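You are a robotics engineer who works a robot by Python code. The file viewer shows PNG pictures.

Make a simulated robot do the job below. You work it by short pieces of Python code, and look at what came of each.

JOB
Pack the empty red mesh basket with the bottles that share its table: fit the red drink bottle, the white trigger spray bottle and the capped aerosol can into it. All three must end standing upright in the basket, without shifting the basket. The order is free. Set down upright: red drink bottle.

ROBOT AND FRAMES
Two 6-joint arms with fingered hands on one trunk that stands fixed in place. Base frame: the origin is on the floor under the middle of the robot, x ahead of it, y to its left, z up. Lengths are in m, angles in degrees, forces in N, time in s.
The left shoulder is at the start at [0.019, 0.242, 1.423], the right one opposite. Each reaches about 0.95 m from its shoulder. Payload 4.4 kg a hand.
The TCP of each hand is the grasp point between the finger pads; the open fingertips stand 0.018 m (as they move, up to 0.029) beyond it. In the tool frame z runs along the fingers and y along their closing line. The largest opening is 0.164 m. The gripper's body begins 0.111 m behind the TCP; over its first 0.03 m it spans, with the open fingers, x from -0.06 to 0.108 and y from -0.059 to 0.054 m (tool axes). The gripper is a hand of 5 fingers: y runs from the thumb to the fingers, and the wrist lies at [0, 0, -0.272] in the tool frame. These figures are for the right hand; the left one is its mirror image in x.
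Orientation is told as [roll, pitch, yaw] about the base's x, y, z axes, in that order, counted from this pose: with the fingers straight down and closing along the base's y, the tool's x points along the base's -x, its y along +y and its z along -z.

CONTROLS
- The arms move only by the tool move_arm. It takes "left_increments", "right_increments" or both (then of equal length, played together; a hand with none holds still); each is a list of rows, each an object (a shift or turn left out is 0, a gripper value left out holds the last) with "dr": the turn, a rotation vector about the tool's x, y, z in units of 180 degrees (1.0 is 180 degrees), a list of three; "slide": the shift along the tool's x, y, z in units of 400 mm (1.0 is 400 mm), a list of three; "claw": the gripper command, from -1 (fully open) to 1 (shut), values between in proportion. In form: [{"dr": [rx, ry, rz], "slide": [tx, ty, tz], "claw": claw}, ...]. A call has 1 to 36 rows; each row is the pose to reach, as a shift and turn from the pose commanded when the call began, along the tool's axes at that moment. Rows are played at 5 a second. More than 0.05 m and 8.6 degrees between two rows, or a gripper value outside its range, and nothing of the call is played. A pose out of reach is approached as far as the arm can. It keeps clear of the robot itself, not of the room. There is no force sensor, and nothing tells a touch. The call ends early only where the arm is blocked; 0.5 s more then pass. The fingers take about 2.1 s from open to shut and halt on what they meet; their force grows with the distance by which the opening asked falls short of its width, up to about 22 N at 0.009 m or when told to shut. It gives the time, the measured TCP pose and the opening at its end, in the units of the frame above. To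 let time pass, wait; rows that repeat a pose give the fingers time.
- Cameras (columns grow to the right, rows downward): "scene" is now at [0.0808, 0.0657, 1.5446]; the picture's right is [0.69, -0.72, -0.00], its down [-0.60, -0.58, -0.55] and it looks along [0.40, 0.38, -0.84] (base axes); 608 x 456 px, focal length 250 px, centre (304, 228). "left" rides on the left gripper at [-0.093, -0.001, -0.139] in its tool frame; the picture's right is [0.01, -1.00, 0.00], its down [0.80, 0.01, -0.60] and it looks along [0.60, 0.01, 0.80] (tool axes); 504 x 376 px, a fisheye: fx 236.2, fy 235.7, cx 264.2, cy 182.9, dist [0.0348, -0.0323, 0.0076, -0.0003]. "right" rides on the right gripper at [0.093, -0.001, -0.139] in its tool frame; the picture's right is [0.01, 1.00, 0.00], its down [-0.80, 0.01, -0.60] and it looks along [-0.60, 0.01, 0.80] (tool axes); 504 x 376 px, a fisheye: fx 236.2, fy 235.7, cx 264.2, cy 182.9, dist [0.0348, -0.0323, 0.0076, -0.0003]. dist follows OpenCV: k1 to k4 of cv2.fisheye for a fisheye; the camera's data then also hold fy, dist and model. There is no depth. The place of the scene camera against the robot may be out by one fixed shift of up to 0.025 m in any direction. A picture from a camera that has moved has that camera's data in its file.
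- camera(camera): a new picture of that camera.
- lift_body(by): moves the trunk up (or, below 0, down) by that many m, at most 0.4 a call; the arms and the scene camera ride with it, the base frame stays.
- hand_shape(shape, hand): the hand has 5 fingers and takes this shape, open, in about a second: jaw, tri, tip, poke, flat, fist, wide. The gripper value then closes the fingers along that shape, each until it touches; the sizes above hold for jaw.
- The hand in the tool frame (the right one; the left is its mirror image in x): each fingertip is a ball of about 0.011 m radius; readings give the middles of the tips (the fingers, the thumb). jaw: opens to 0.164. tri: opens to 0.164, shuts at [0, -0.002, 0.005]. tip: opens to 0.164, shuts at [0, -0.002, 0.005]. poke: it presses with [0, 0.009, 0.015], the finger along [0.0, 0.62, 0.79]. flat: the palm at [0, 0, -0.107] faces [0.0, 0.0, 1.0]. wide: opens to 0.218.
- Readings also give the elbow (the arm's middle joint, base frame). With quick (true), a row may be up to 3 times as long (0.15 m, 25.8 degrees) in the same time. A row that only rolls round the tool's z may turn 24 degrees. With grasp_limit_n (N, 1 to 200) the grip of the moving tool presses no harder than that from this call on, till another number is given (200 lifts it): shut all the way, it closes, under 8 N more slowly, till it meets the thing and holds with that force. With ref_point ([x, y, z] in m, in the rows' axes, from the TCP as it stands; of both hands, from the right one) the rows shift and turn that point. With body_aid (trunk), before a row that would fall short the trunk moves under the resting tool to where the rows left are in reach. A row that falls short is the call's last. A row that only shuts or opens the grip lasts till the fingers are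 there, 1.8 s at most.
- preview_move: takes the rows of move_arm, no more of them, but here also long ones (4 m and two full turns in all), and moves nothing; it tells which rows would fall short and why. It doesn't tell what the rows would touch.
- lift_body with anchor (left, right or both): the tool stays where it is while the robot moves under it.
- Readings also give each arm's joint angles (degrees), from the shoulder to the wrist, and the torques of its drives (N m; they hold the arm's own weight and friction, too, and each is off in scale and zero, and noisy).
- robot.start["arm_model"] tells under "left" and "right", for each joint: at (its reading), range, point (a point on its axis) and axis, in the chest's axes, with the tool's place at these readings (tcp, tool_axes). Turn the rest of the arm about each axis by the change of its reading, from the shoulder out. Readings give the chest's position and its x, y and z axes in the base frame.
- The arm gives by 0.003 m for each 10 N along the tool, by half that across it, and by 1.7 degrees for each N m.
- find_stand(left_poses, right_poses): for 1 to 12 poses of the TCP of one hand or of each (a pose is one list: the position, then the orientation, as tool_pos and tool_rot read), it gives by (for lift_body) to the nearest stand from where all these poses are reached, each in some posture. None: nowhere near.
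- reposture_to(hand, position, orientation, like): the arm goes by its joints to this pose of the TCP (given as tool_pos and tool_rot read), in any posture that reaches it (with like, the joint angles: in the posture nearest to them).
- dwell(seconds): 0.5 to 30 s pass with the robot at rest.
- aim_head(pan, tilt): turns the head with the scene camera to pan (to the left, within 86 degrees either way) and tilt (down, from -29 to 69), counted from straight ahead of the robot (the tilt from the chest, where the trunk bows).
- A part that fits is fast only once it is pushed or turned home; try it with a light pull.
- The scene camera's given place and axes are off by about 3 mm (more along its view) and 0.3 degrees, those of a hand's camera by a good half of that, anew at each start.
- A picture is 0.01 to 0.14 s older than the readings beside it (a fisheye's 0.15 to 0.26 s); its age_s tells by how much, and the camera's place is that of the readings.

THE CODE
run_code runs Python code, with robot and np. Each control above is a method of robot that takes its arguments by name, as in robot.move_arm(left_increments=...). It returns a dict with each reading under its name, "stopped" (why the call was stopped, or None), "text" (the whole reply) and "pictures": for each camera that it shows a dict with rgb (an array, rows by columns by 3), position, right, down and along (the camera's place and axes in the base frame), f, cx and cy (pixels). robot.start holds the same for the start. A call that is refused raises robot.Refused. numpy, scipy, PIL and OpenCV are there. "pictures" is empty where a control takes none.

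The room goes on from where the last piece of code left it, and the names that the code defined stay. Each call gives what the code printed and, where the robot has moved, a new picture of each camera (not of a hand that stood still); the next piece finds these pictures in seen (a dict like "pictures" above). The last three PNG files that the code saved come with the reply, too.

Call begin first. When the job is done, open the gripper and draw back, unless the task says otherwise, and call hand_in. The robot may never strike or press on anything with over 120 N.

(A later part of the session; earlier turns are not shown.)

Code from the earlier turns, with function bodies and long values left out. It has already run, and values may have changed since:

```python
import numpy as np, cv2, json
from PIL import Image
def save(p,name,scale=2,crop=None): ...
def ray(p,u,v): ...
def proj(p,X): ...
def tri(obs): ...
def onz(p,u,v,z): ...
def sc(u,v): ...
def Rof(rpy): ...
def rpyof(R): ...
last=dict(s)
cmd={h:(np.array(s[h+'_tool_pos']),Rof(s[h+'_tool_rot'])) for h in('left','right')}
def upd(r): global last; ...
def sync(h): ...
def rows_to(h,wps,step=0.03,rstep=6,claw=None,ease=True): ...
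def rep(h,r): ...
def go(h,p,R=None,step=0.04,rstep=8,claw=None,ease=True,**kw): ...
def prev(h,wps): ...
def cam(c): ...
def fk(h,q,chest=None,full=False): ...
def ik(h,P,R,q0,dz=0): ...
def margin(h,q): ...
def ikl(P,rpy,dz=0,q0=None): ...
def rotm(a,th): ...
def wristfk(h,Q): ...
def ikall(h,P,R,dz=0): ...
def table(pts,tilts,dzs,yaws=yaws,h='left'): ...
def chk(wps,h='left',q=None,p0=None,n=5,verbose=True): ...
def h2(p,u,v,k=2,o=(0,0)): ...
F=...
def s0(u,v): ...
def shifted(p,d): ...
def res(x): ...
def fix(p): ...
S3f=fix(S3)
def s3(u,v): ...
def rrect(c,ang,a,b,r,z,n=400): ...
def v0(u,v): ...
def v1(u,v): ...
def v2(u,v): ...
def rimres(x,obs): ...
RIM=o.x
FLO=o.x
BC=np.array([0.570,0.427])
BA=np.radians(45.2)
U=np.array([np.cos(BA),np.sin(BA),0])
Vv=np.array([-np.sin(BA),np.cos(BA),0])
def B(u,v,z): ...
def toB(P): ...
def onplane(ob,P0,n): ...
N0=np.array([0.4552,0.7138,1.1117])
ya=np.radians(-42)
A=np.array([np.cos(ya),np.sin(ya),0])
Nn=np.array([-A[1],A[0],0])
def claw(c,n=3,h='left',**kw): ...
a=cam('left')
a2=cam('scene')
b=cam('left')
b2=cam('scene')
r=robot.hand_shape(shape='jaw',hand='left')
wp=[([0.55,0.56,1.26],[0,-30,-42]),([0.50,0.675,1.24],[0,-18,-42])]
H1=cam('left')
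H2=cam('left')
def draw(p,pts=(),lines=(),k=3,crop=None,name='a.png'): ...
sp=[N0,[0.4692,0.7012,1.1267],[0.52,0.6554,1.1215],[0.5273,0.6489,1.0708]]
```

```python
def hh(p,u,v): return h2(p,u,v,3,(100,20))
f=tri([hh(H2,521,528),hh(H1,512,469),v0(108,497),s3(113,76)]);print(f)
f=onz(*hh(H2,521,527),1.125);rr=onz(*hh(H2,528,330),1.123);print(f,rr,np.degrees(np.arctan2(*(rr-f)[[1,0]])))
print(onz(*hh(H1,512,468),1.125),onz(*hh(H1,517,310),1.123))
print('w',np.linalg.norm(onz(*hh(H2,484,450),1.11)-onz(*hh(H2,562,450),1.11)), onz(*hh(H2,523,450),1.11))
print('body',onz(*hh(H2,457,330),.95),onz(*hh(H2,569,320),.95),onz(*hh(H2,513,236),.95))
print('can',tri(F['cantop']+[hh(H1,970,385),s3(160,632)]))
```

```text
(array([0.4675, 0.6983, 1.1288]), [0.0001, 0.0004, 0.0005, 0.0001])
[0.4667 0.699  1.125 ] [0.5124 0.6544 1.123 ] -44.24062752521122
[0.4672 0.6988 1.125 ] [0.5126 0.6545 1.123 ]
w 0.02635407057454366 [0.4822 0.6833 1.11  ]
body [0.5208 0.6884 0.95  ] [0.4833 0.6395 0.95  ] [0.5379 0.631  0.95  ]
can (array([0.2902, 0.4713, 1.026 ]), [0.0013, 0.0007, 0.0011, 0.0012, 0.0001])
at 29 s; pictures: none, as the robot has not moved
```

```python
go('left',[0.4965,0.6685,1.15],[0,-18,-44.2],step=0.02)
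go('left',[0.4965,0.6685,1.103],[0,-18,-44.2],step=0.02)
claw(0.3)
H3=cam('left');S5=fix(cam('scene'))
def tips(h='left'):
    return np.array(last[h+'_tool_pos'])+np.array(last[h+'_fingertips'])@Rof(last[h+'_tool_rot']).T
print(tips())
draw(H3,list(tips()),k=3,crop=(100,20,440,290),name='a.png');draw(S5,list(tips()),k=7,crop=(190,60,320,200),name='b.png')
```

```text
left t 30.1 pos [0.4983, 0.6695, 1.1494] rot [-0.1, -18.2, -43.6] gap 0.0989 stopped None
   q [22.7, 68.7, 0.0, 56.7, -101.4, 90.3, -156.9] elbow [0.1426, 0.5635, 1.3842] tq [14.01, 20.86, -0.21, 0.72, 0.2, -0.16, 0.2]
left t 31.5 pos [0.4996, 0.6686, 1.1016] rot [0.1, -18.2, -44.0] gap 0.0989 stopped None
   q [22.4, 64.6, 0.0, 52.9, -104.4, 86.9, -160.5] elbow [0.1487, 0.5516, 1.3631] tq [13.49, 21.42, 0.28, 1.18, 0.29, -0.26, 0.27]
claw 0.3 gap 0.0568 stopped None tips [[-0.043, 0.0397, 0.0076], [-0.0137, 0.0401, 0.0068], [0.0142, 0.04, 0.0071], [0.0433, 0.0398, 0.007], [0.0002, -0.0425, 0.0031]] pos [0.4998, 0.6688, 1.1015]
[[0.5585 0.6674 1.1078]
 [0.5385 0.6872 1.0994]
 [0.5195 0.7054 1.0904]
 [0.4994 0.7245 1.0814]
 [0.4709 0.6377 1.0984]]
at 33 s; pictures: scene, left, a.png, b.png
```

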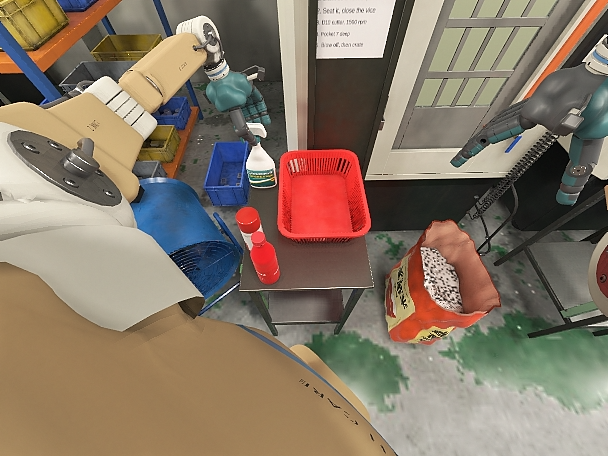

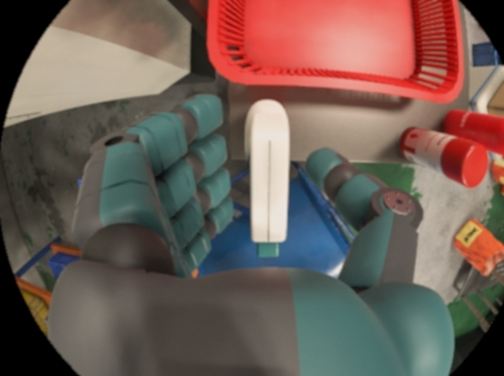

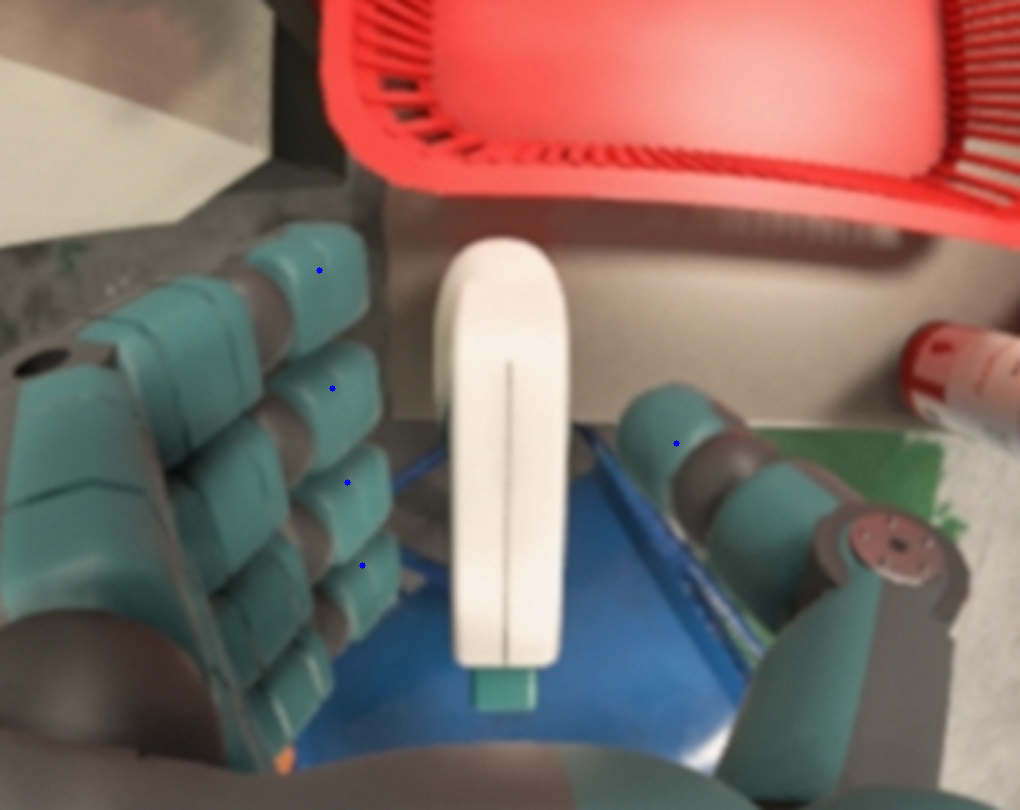

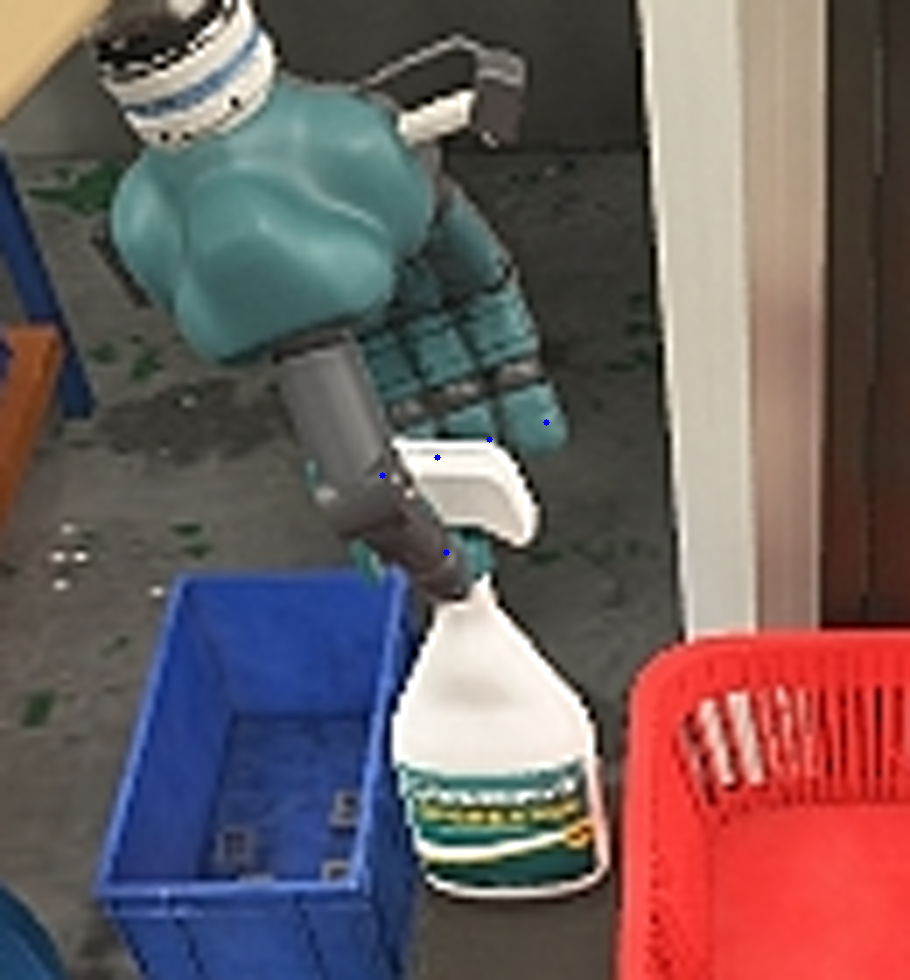

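```python
go('left',[0.4958,0.6678,1.105],[0,-18,-44.2],step=0.02)
r=robot.move_arm(left_increments=[{'claw':c} for c in (0.4,0.5,0.58,0.64,0.7,0.76,0.85,1,1)]);upd(r);rep('left',r);print(r['left_fingertips'])
G0=cam('left');SG0=fix(cam('scene'));Pg=np.array(last['left_tool_pos'])
go('left',[0.4958,0.6678,1.13],[0,-18,-44.2],step=0.01);print(last['left_fingertips'])
G1=cam('left');SG1=fix(cam('scene'))
save(np.hstack([G0['rgb'][60:290,170:370],G1['rgb'][60:290,170:370]]),'a.png',3)
save(np.hstack([SG0['rgb'][70:200,210:300],SG1['rgb'][70:200,210:300]]),'b.png',6)
```

```text
left t 34.0 pos [0.4989, 0.6702, 1.1036] rot [0.1, -18.2, -44.0] gap 0.0568 stopped None
   q [22.1, 64.9, 0.0, 53.5, -104.1, 86.9, -160.1] elbow [0.1469, 0.5546, 1.3628] tq [14.48, 20.5, 0.33, 2.01, 0.34, -0.05, 0.33]
left t 38.7 pos [0.4984, 0.6689, 1.1029] rot [0.1, -18.2, -44.0] gap 0.0239 stopped None
   q [21.5, 65.1, 0.0, 54.2, -103.7, 86.7, -159.7] elbow [0.1448, 0.556, 1.3634] tq [14.23, 22.83, 0.41, 2.63, 0.63, -0.37, 0.3]
[[-0.0435, 0.0203, 0.0054], [-0.0137, 0.021, 0.0059], [0.0136, 0.0214, 0.0049], [0.043, 0.0208, 0.0064], [0.0005, -0.022, 0.0024]]
left t 40.0 pos [0.4967, 0.6675, 1.1297] rot [0.0, -18.2, -44.0] gap 0.0233 stopped None
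   q [21.6, 67.4, 0.0, 56.5, -101.9, 88.6, -157.7] elbow [0.1415, 0.5598, 1.3736] tq [16.69, 24.48, 0.45, 2.79, 1.28, -0.36, 0.28]
[[-0.0426, 0.0221, 0.0057], [-0.0147, 0.0223, 0.0059], [0.0137, 0.0225, 0.0056], [0.0426, 0.0219, 0.0069], [0.0005, -0.022, 0.0024]]
at 40 s; pictures: scene, left, a.png, b.png
```

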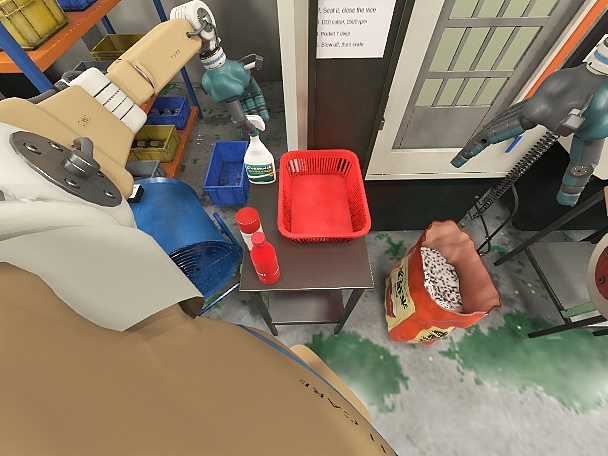

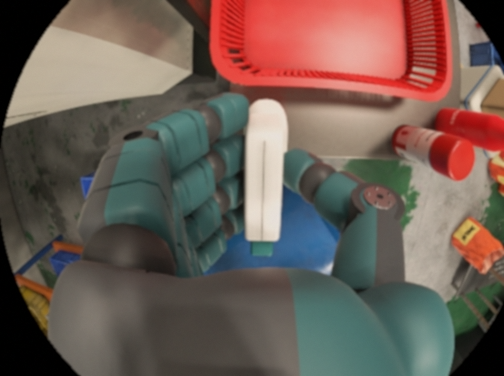

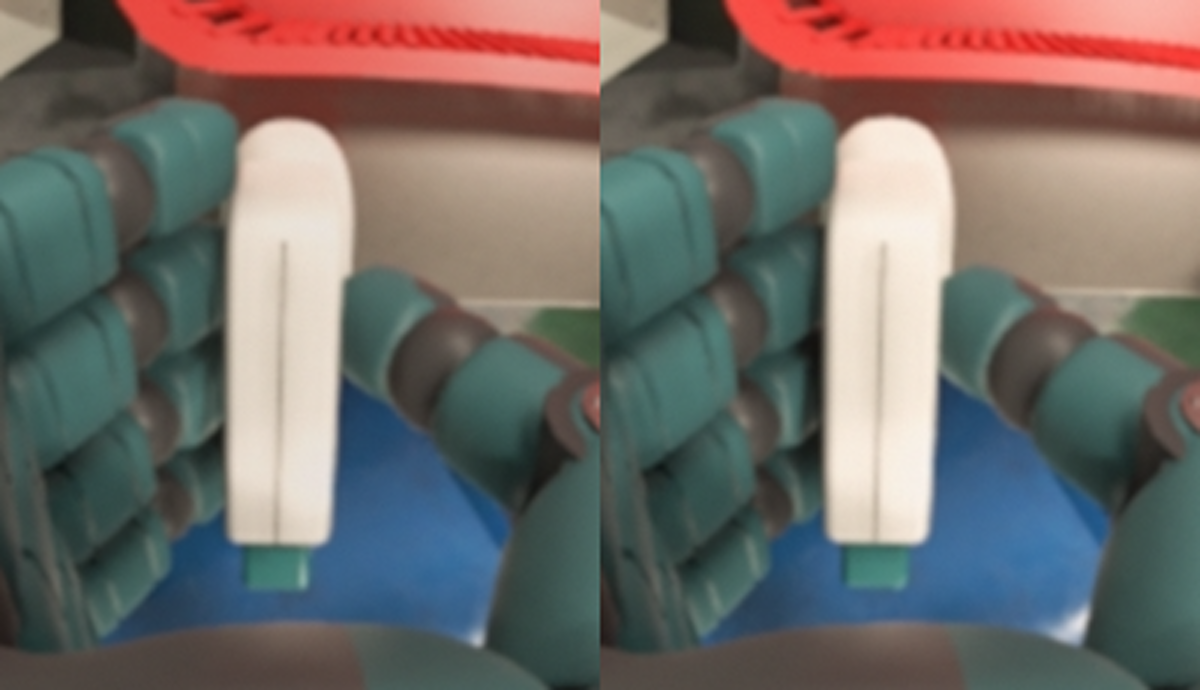

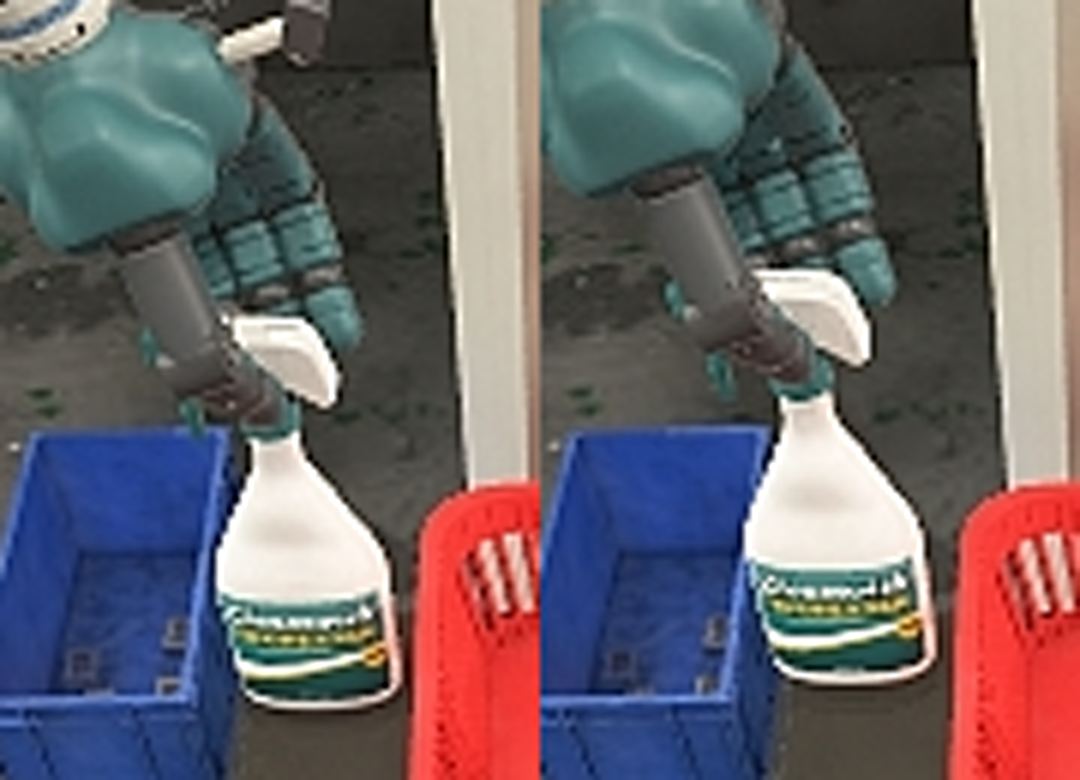

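```python
wp=[([0.4958,0.6678,1.245],[0,-18,-44.2]),(B(0.095,0.0,1.245),[0,-18,-44.8])]
chk(wp,n=3);prev('left',wp)
go('left',*wp[0],step=0.02);G2=cam('left');SG2=fix(cam('scene'))
save(np.hstack([G1['rgb'][60:290,170:370],G2['rgb'][60:290,170:370]]),'a.png',3)
base=np.array(last['left_tool_pos'])+[0,0,-0.252]
draw(SG2,[base-0.028*U,base-0.053*Vv,base+0.053*Vv],k=6,crop=(190,50,340,200),name='b.png')
```

```text
[0.496 0.668 1.168] m 17 dq 4 [  23.   70.    0.   59. -100.   92. -155.] [0.14 0.57 1.39]
   [0.496 0.668 1.207] m 18 dq 3 [  25.   73.    0.   60.  -98.   95. -154.] [0.14 0.57 1.41]
   [0.496 0.668 1.245] m 16 dq 3 [  28.   75.    0.   60.  -98.   99. -153.] [0.15 0.58 1.43]
   [0.543 0.61  1.245] m 14 dq 7 [  34.   68.    0.   64. -105.  101. -145.] [0.18 0.56 1.41]
   [0.59  0.552 1.245] m 11 dq 9 [  41.   60.    0.   65. -114.  104. -140.] [0.23 0.52 1.39]
   [0.637 0.494 1.245] m 9 dq 9 [  48.   51.    0.   62. -123.  106. -138.] [0.28 0.48 1.38]
every row is in reach
left fingertips at the last pose, as now bent (base frame): [[0.684, 0.482, 1.253], [0.664, 0.501, 1.244], [0.645, 0.52, 1.235], [0.626, 0.539, 1.226], [0.623, 0.48, 1.244]]
left t 42.8 pos [0.4958, 0.6686, 1.2431] rot [0.0, -18.2, -44.0] gap 0.0231 stopped None
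   q [26.7, 75.8, 0.0, 60.1, -96.7, 97.6, -152.5] elbow [0.1416, 0.5748, 1.4314] tq [17.27, 23.8, 0.71, 1.99, 1.0, -0.63, 0.3]
at 43 s; pictures: scene, left, a.png, b.png
```

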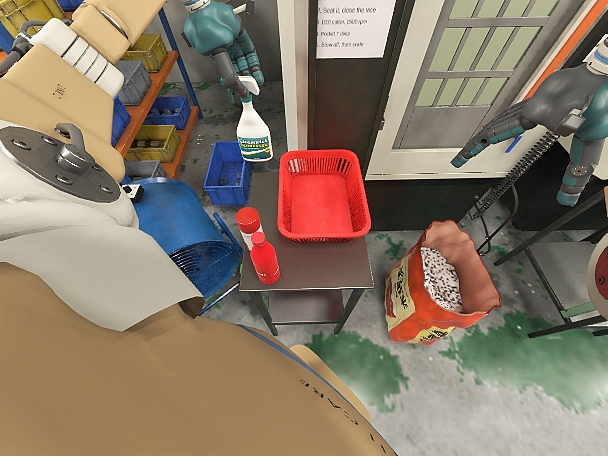

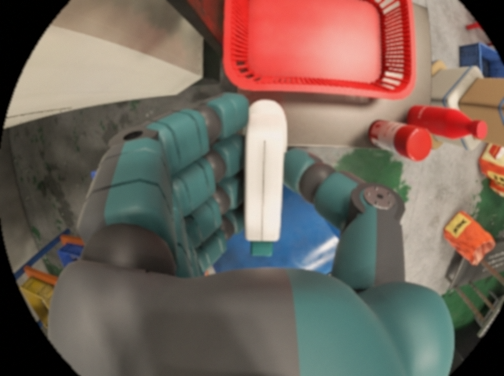

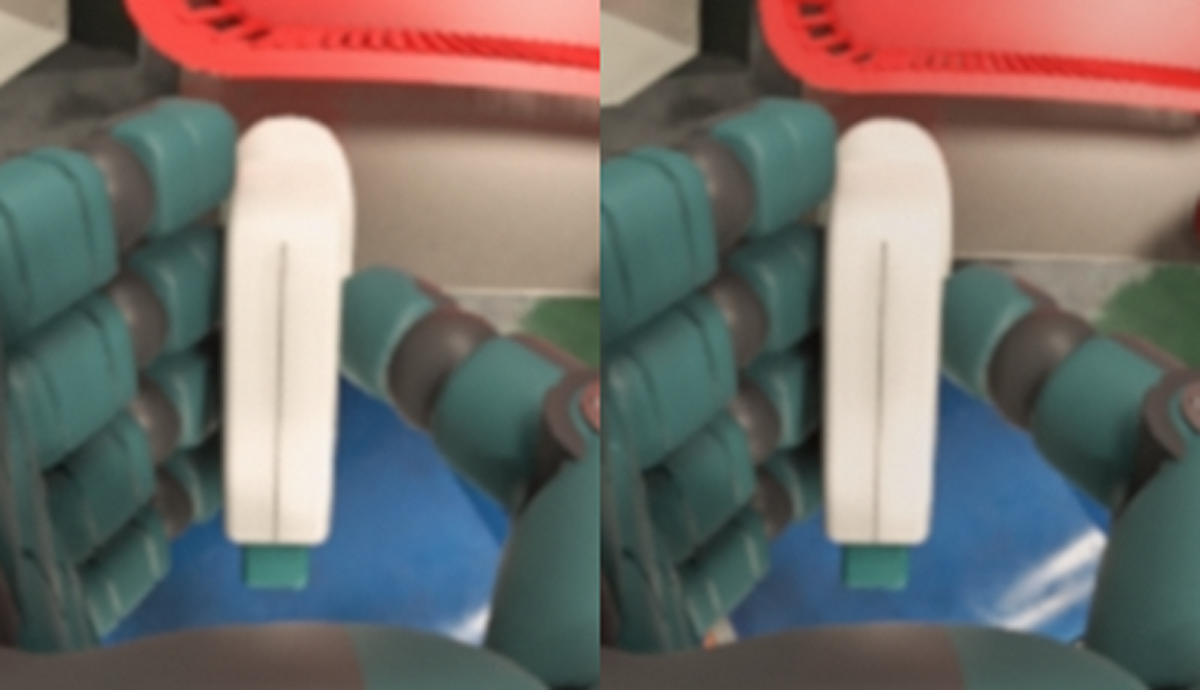

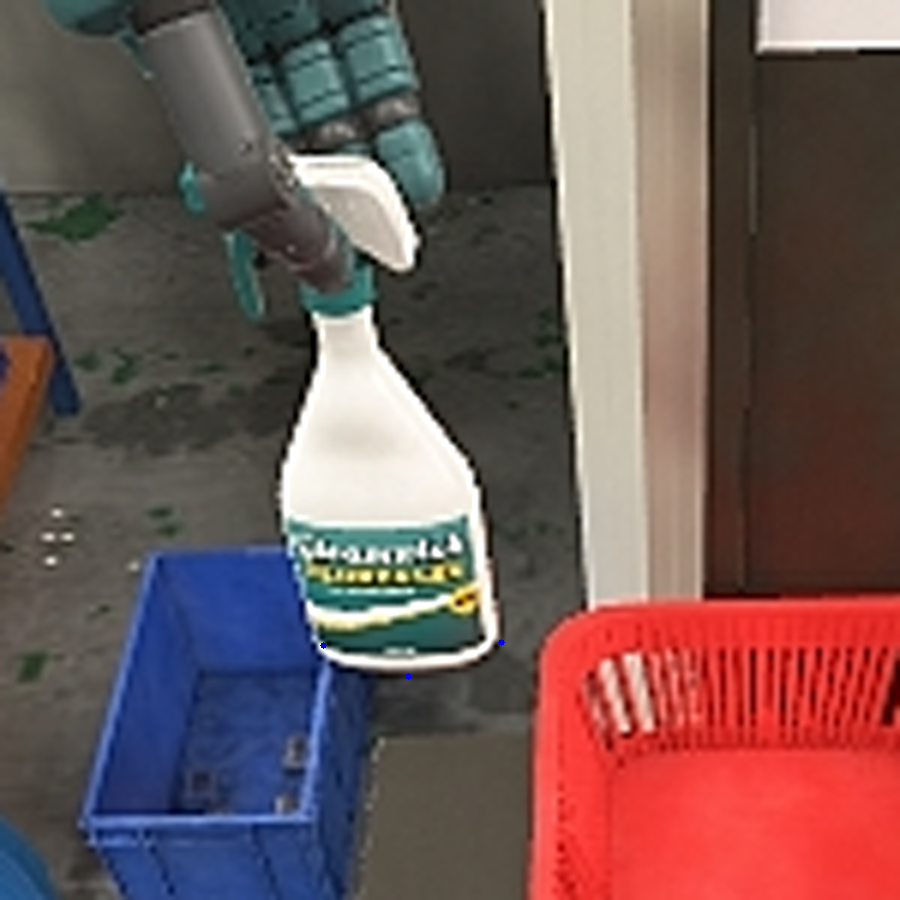

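```python
go('left',B(0.10,0.0,1.245),[0,-18,-44.8],step=0.025);G3=cam('left')
go('left',B(0.10,0.0,1.13),[0,-18,-44.8],step=0.02);G4=cam('left');SG4=fix(cam('scene'))
rimL=rrect(RIM[:2],*RIM[2:]);floL=rrect(FLO[:2],*FLO[2:])
base=np.array(last['left_tool_pos'])+[0,0,-0.252]
draw(SG4,[base-0.028*U,base-0.053*Vv,base+0.053*Vv],[rimL,floL],k=6,crop=(250,90,400,250),name='b.png')
draw(G4,[],[rimL,floL],k=2,name='a.png')
```

```text
left t 46.0 pos [0.6417, 0.4989, 1.2442] rot [0.0, -18.3, -44.6] gap 0.0231 stopped None
   q [48.0, 51.5, 0.0, 61.1, -122.4, 104.5, -138.7] elbow [0.273, 0.4794, 1.3847] tq [26.82, 16.6, 0.54, 5.62, 0.7, -0.89, 0.22]
left t 48.9 pos [0.6425, 0.5, 1.1311] rot [0.0, -18.5, -44.6] gap 0.0231 stopped None
   q [40.5, 46.4, 0.0, 57.5, -125.5, 93.8, -143.7] elbow [0.2563, 0.4665, 1.3356] tq [24.79, 17.45, -0.18, 6.49, 0.89, -0.6, 0.35]
at 49 s; pictures: scene, left, b.png, a.png
```

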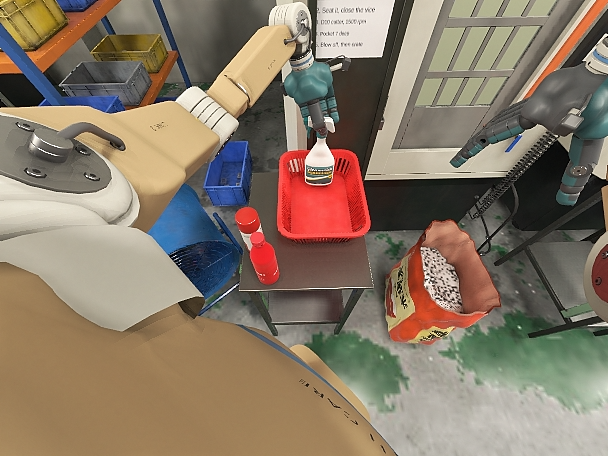

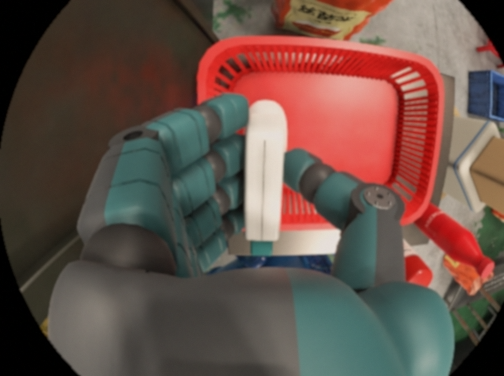

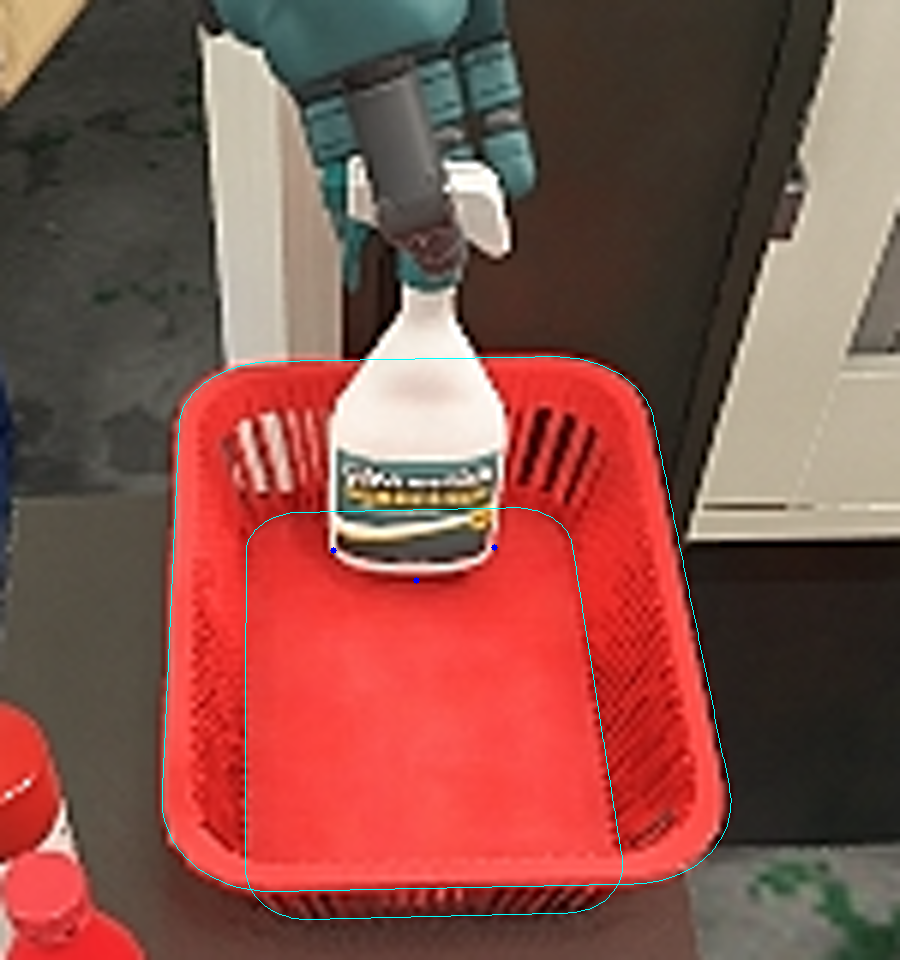

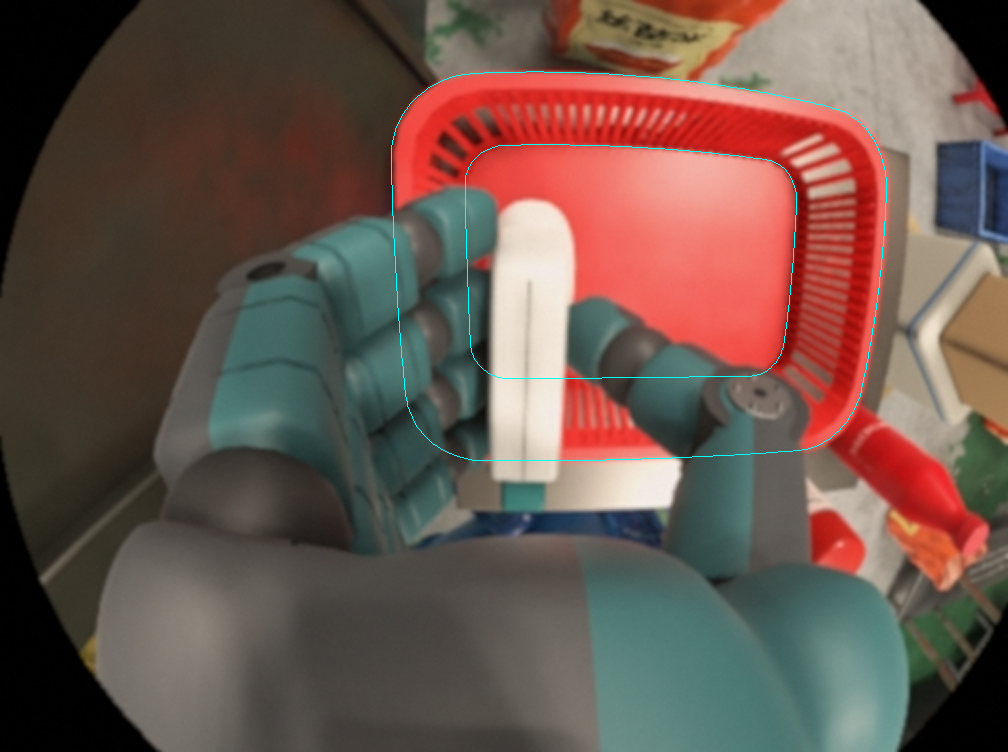

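```python
def jz():
    p,r,pts_,axs=fk('left',last['left_joint angles'],None,True)
    return np.array([np.cross(axs[i],p-pts_[i])[2] for i in range(7)])
def tq(n=2):
    T=[]
    for _ in range(n):
        r=robot.dwell(seconds=0.5);upd(r);T.append(r['left_joint torques'])
    return np.mean(T,0)
def lower(zs,thr=4):
    T0=None
    for z in zs:
        p=cmd['left'][0].copy();p[2]=z
        rows,end=rows_to('left',[(p,cmd['left'][1])],0.004,8,None,False)
        r=robot.move_arm(left_increments=rows);upd(r);cmd['left']=end
        T=tq();J=jz()
        if T0 is None:T0=T
        Fz=-(J@(T-T0))/(J@J)
        print('cmd z %.4f'%z,'meas',last['left_tool_pos'],last['left_tool_rot'],'gap',last['left_finger_gap'],'T',T.round(1),'support %.1f'%Fz,r['stopped'])
        if Fz>thr or r['stopped']:break
lower([1.122,1.117,1.113,1.110,1.107,1.105,1.103])
G5=cam('left');SG5=fix(cam('scene'))
save(np.hstack([G4['rgb'][60:290,170:370],G5['rgb'][60:290,170:370]]),'a.png',3)
save(np.hstack([SG4['rgb'][100:210,280:360],SG5['rgb'][100:210,280:360]]),'b.png',7)
```

```text
cmd z 1.1220 meas [0.6422, 0.4992, 1.1227] [0.0, -18.5, -44.6] gap 0.0231 T [26.3 17.4 -0.   6.3  0.8 -0.7  0.3] support -0.0 None
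cmd z 1.1170 meas [0.6409, 0.4996, 1.1174] [0.0, -18.5, -44.4] gap 0.0231 T [26.5 17.  -0.4  6.1  0.8 -0.7  0.2] support 0.2 None
cmd z 1.1130 meas [0.6427, 0.4995, 1.1137] [0.0, -18.5, -44.4] gap 0.0231 T [25.6 17.3  0.   6.4  0.8 -0.7  0.3] support 0.8 None
cmd z 1.1100 meas [0.6415, 0.4987, 1.1102] [0.0, -18.5, -44.4] gap 0.0219 T [26.  16.4  0.1  6.5  0.9 -0.7  0.3] support 0.7 None
cmd z 1.1070 meas [0.6422, 0.5006, 1.1102] [0.0, -18.5, -44.4] gap 0.0219 T [24.2 15.6  0.1  5.8  0.6 -0.4  0.3] support 3.8 None
cmd z 1.1050 meas [0.6412, 0.5007, 1.1092] [0.0, -18.5, -44.4] gap 0.0219 T [20.7 13.8 -0.1  4.4  0.2 -0.1  0.3] support 9.4 None
at 59 s; pictures: scene, left, a.png, b.png
```

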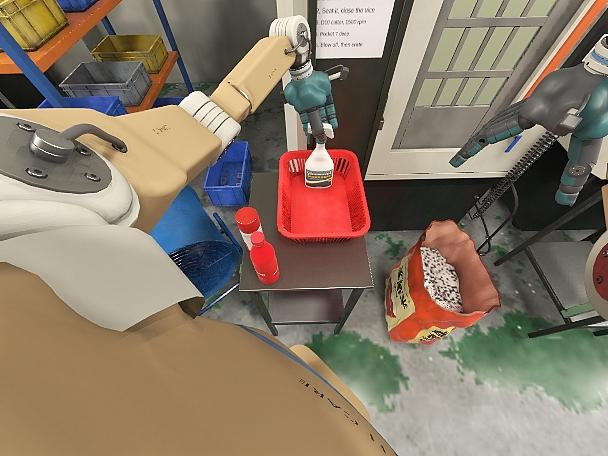

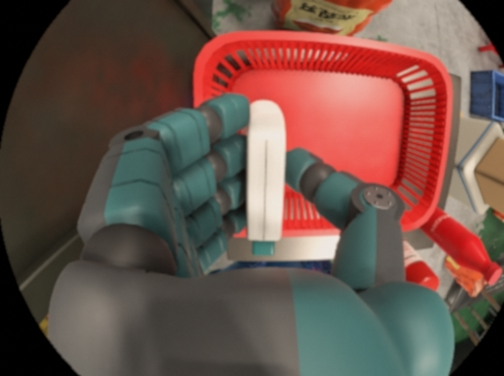

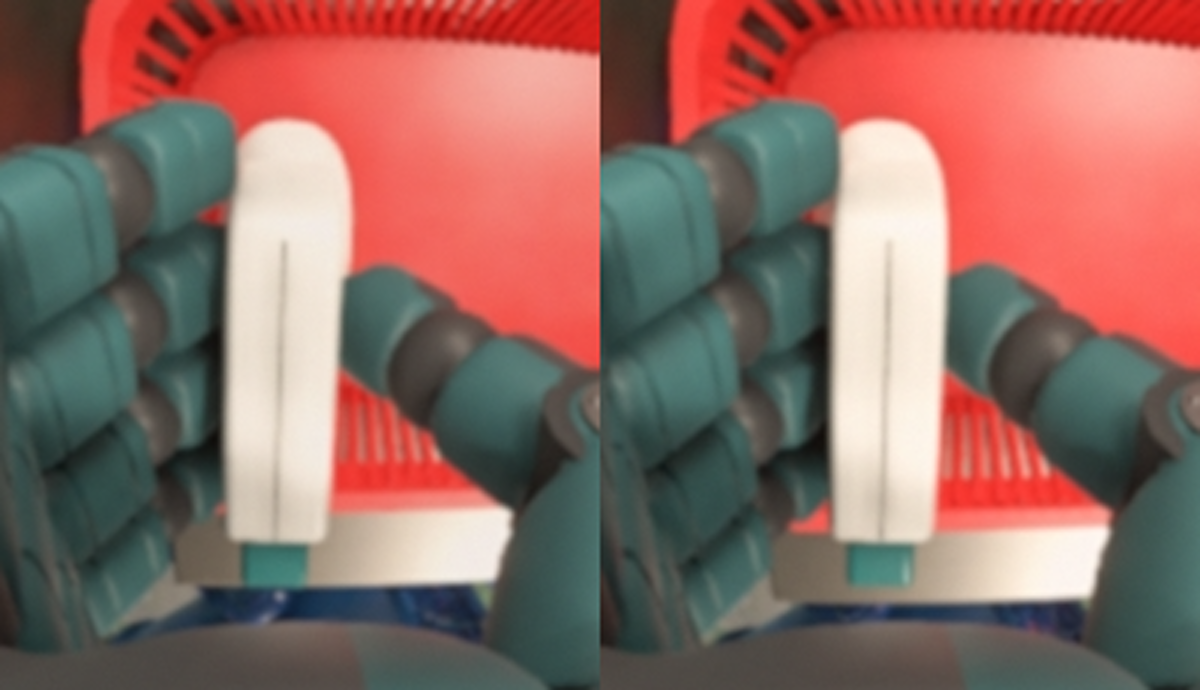

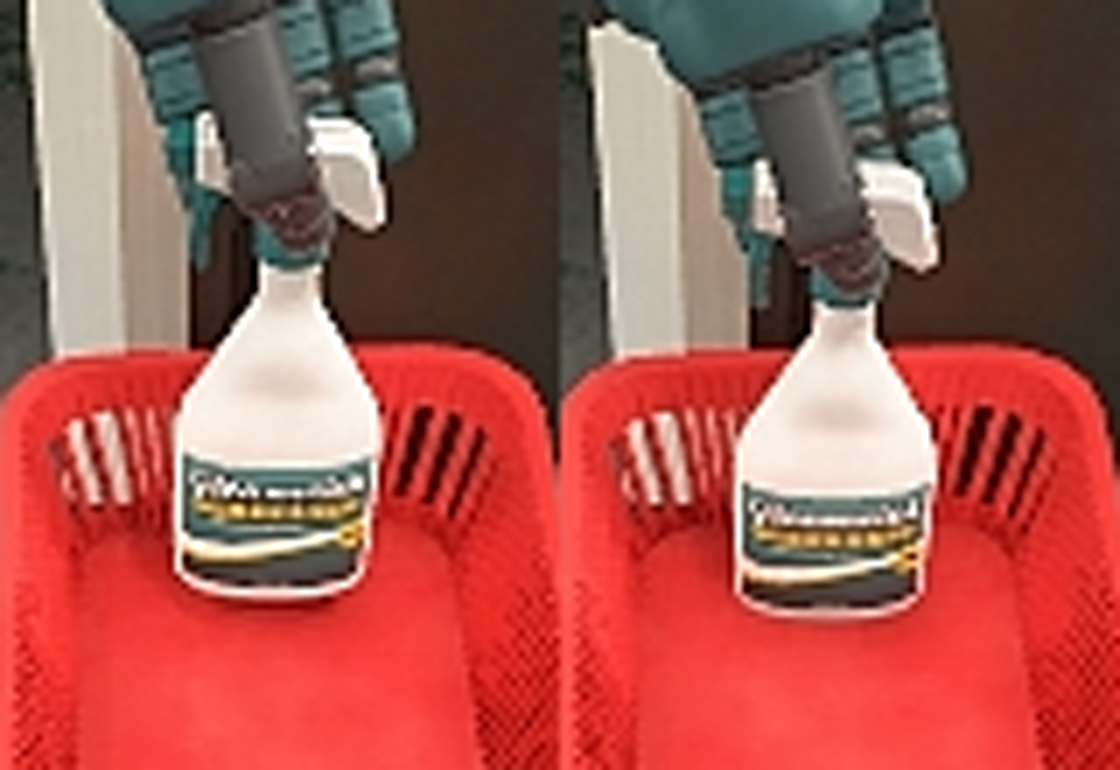

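```python
p=cmd['left'][0].copy();p[2]=1.1065
go('left',p,cmd['left'][1],step=0.004)
r=robot.move_arm(left_increments=[{'claw':c} for c in (0.8,0.74,0.68,0.62,0.56)]);upd(r);rep('left',r)
robot.dwell(seconds=1.0);G6=cam('left')
claw(0.0);robot.dwell(seconds=1.0);G7=cam('left');SG7=fix(cam('scene'))
save(np.hstack([G6['rgb'][60:290,170:370],G7['rgb'][60:290,170:370]]),'a.png',3)
save(np.hstack([SG5['rgb'][100:210,280:360],SG7['rgb'][100:210,280:360]]),'b.png',7)
```

```text
left t 59.1 pos [0.6412, 0.5002, 1.1094] rot [0.0, -18.5, -44.4] gap 0.0219 stopped None
   q [40.0, 45.2, 0.0, 55.0, -126.4, 91.5, -145.5] elbow [0.2623, 0.4646, 1.331] tq [22.57, 15.15, 0.37, 5.3, 0.63, -0.26, 0.28]
left t 61.2 pos [0.6434, 0.5007, 1.1082] rot [0.1, -18.5, -44.4] gap 0.0373 stopped None
   q [40.1, 45.1, 0.0, 54.7, -126.6, 91.3, -145.7] elbow [0.2611, 0.4643, 1.3299] tq [21.34, 15.1, 0.19, 4.22, 0.27, -0.39, 0.3]
claw 0.0 gap 0.0802 stopped None tips [[-0.0432, 0.0521, 0.0059], [-0.0139, 0.0516, 0.0059], [0.0139, 0.0518, 0.0061], [0.043, 0.0519, 0.0061], [-0.0006, -0.0558, 0.0025]] pos [0.6434, 0.5009, 1.1083]
at 65 s; pictures: scene, left, a.png, b.png
```

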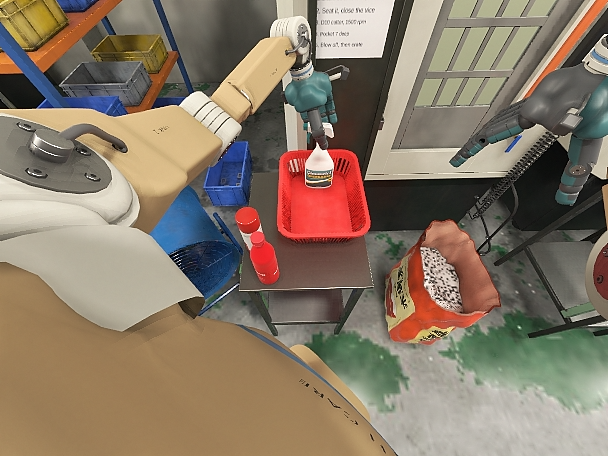

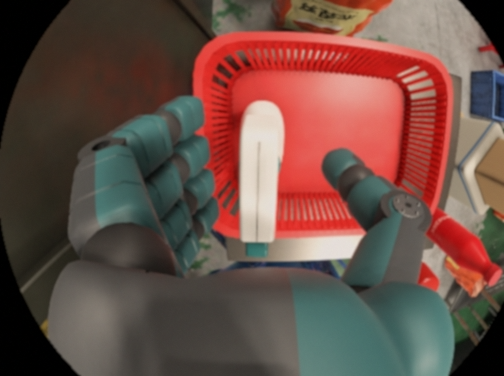

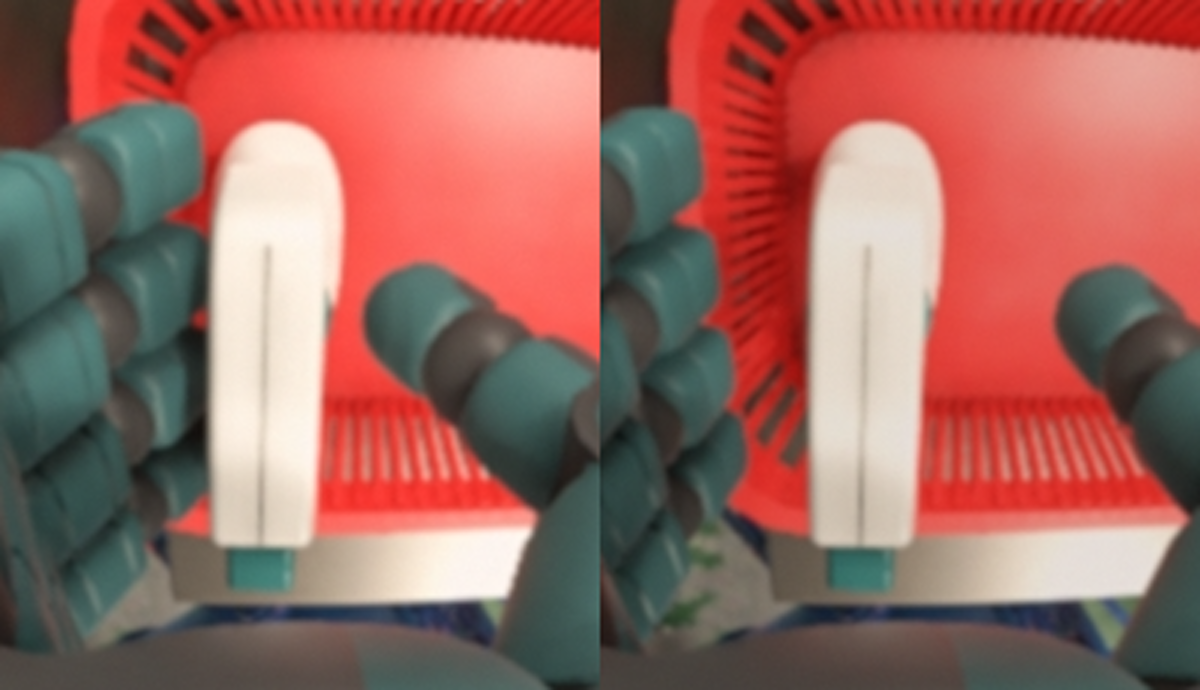

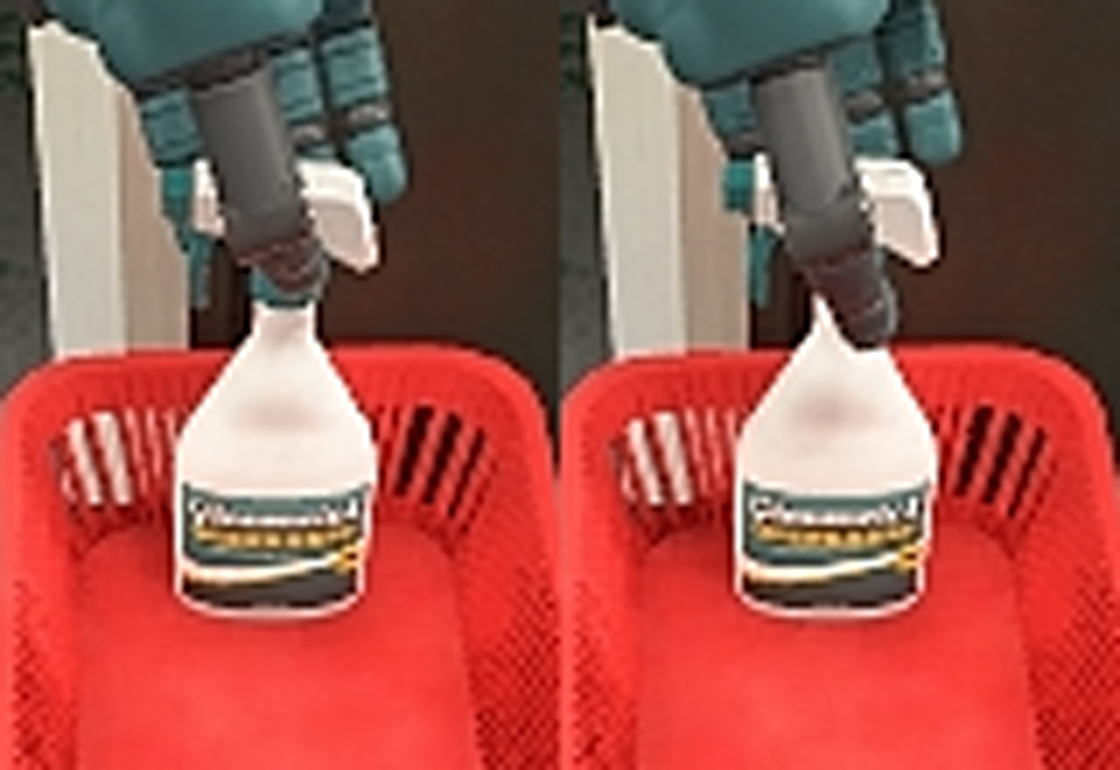

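```python
go('left',B(0.102,0.0,1.22),[0,-18,-44.8],step=0.025)
S6=fix(cam('scene'));H6=cam('left')
CAN=np.array([0.290,0.4713]);BOT=np.array([0.2485,0.356])
table([('can',[*CAN,0.965]),('+.07',[*CAN,1.035]),('+.13',[*CAN,1.095]),('+.16',[*CAN,1.125]),('bask up',B(-.05,-.055,1.1)),('bask',B(-.05,-.055,.97))],(35,45,55),(0,),yaws=[-105,-90,-80,-70,-60,-45,-30])
def s3(u,v): return h2(S3f,u,v,6,(220,110))
print('rack post foot',onz(S3f,201,119,0),'fan',onz(S3f,190,200,0.5))
```

```text
left t 67.2 pos [0.6441, 0.4994, 1.2206] rot [0.1, -18.4, -44.5] gap 0.0802 stopped None
   q [46.6, 50.4, 0.0, 59.6, -123.3, 102.0, -140.3] elbow [0.2725, 0.4768, 1.3733] tq [21.04, 14.76, 0.28, 4.66, 0.07, -0.42, 0.32]
left dz 0 tilt 35
              -105  -90  -80  -70  -60  -45  -30
   can          21   33   41   41   36   29   24
   +.07         22   37   40   33   26   17   11
   +.13         26   40   29    .    .    .    .
   +.16         29   30    .    .    .    .    .
   bask up       4   11   17   23   29   35   37
   bask          .   23   27   32   37   44   49
left dz 0 tilt 45
              -105  -90  -80  -70  -60  -45  -30
   can          13   25   35   43   37   29   23
   +.07         13   28   40   36   28   18    6
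   +.13         15   33   30   16    9    .    .
   +.16         17   32   18    .    .    .    .
   bask up       4   12   20   28   37   48   39
   bask          .    .   27   34   42   53   54
left dz 0 tilt 55
              -105  -90  -80  -70  -60  -45  -30
   can           4   16   26   36   37   30   24
   +.07          4   19   30   32   24   14   14
   +.13          5   22   29   18   21    6    .
   +.16          6   24   21   21   10    .    .
   bask up       .   10   20   31   42   51   40
   bask          .    .    .   33   44   57   54
rack post foot [1.101  2.5615 0.    ] fan [0.3084 1.1624 0.5   ]
at 67 s; pictures: scene, left
```

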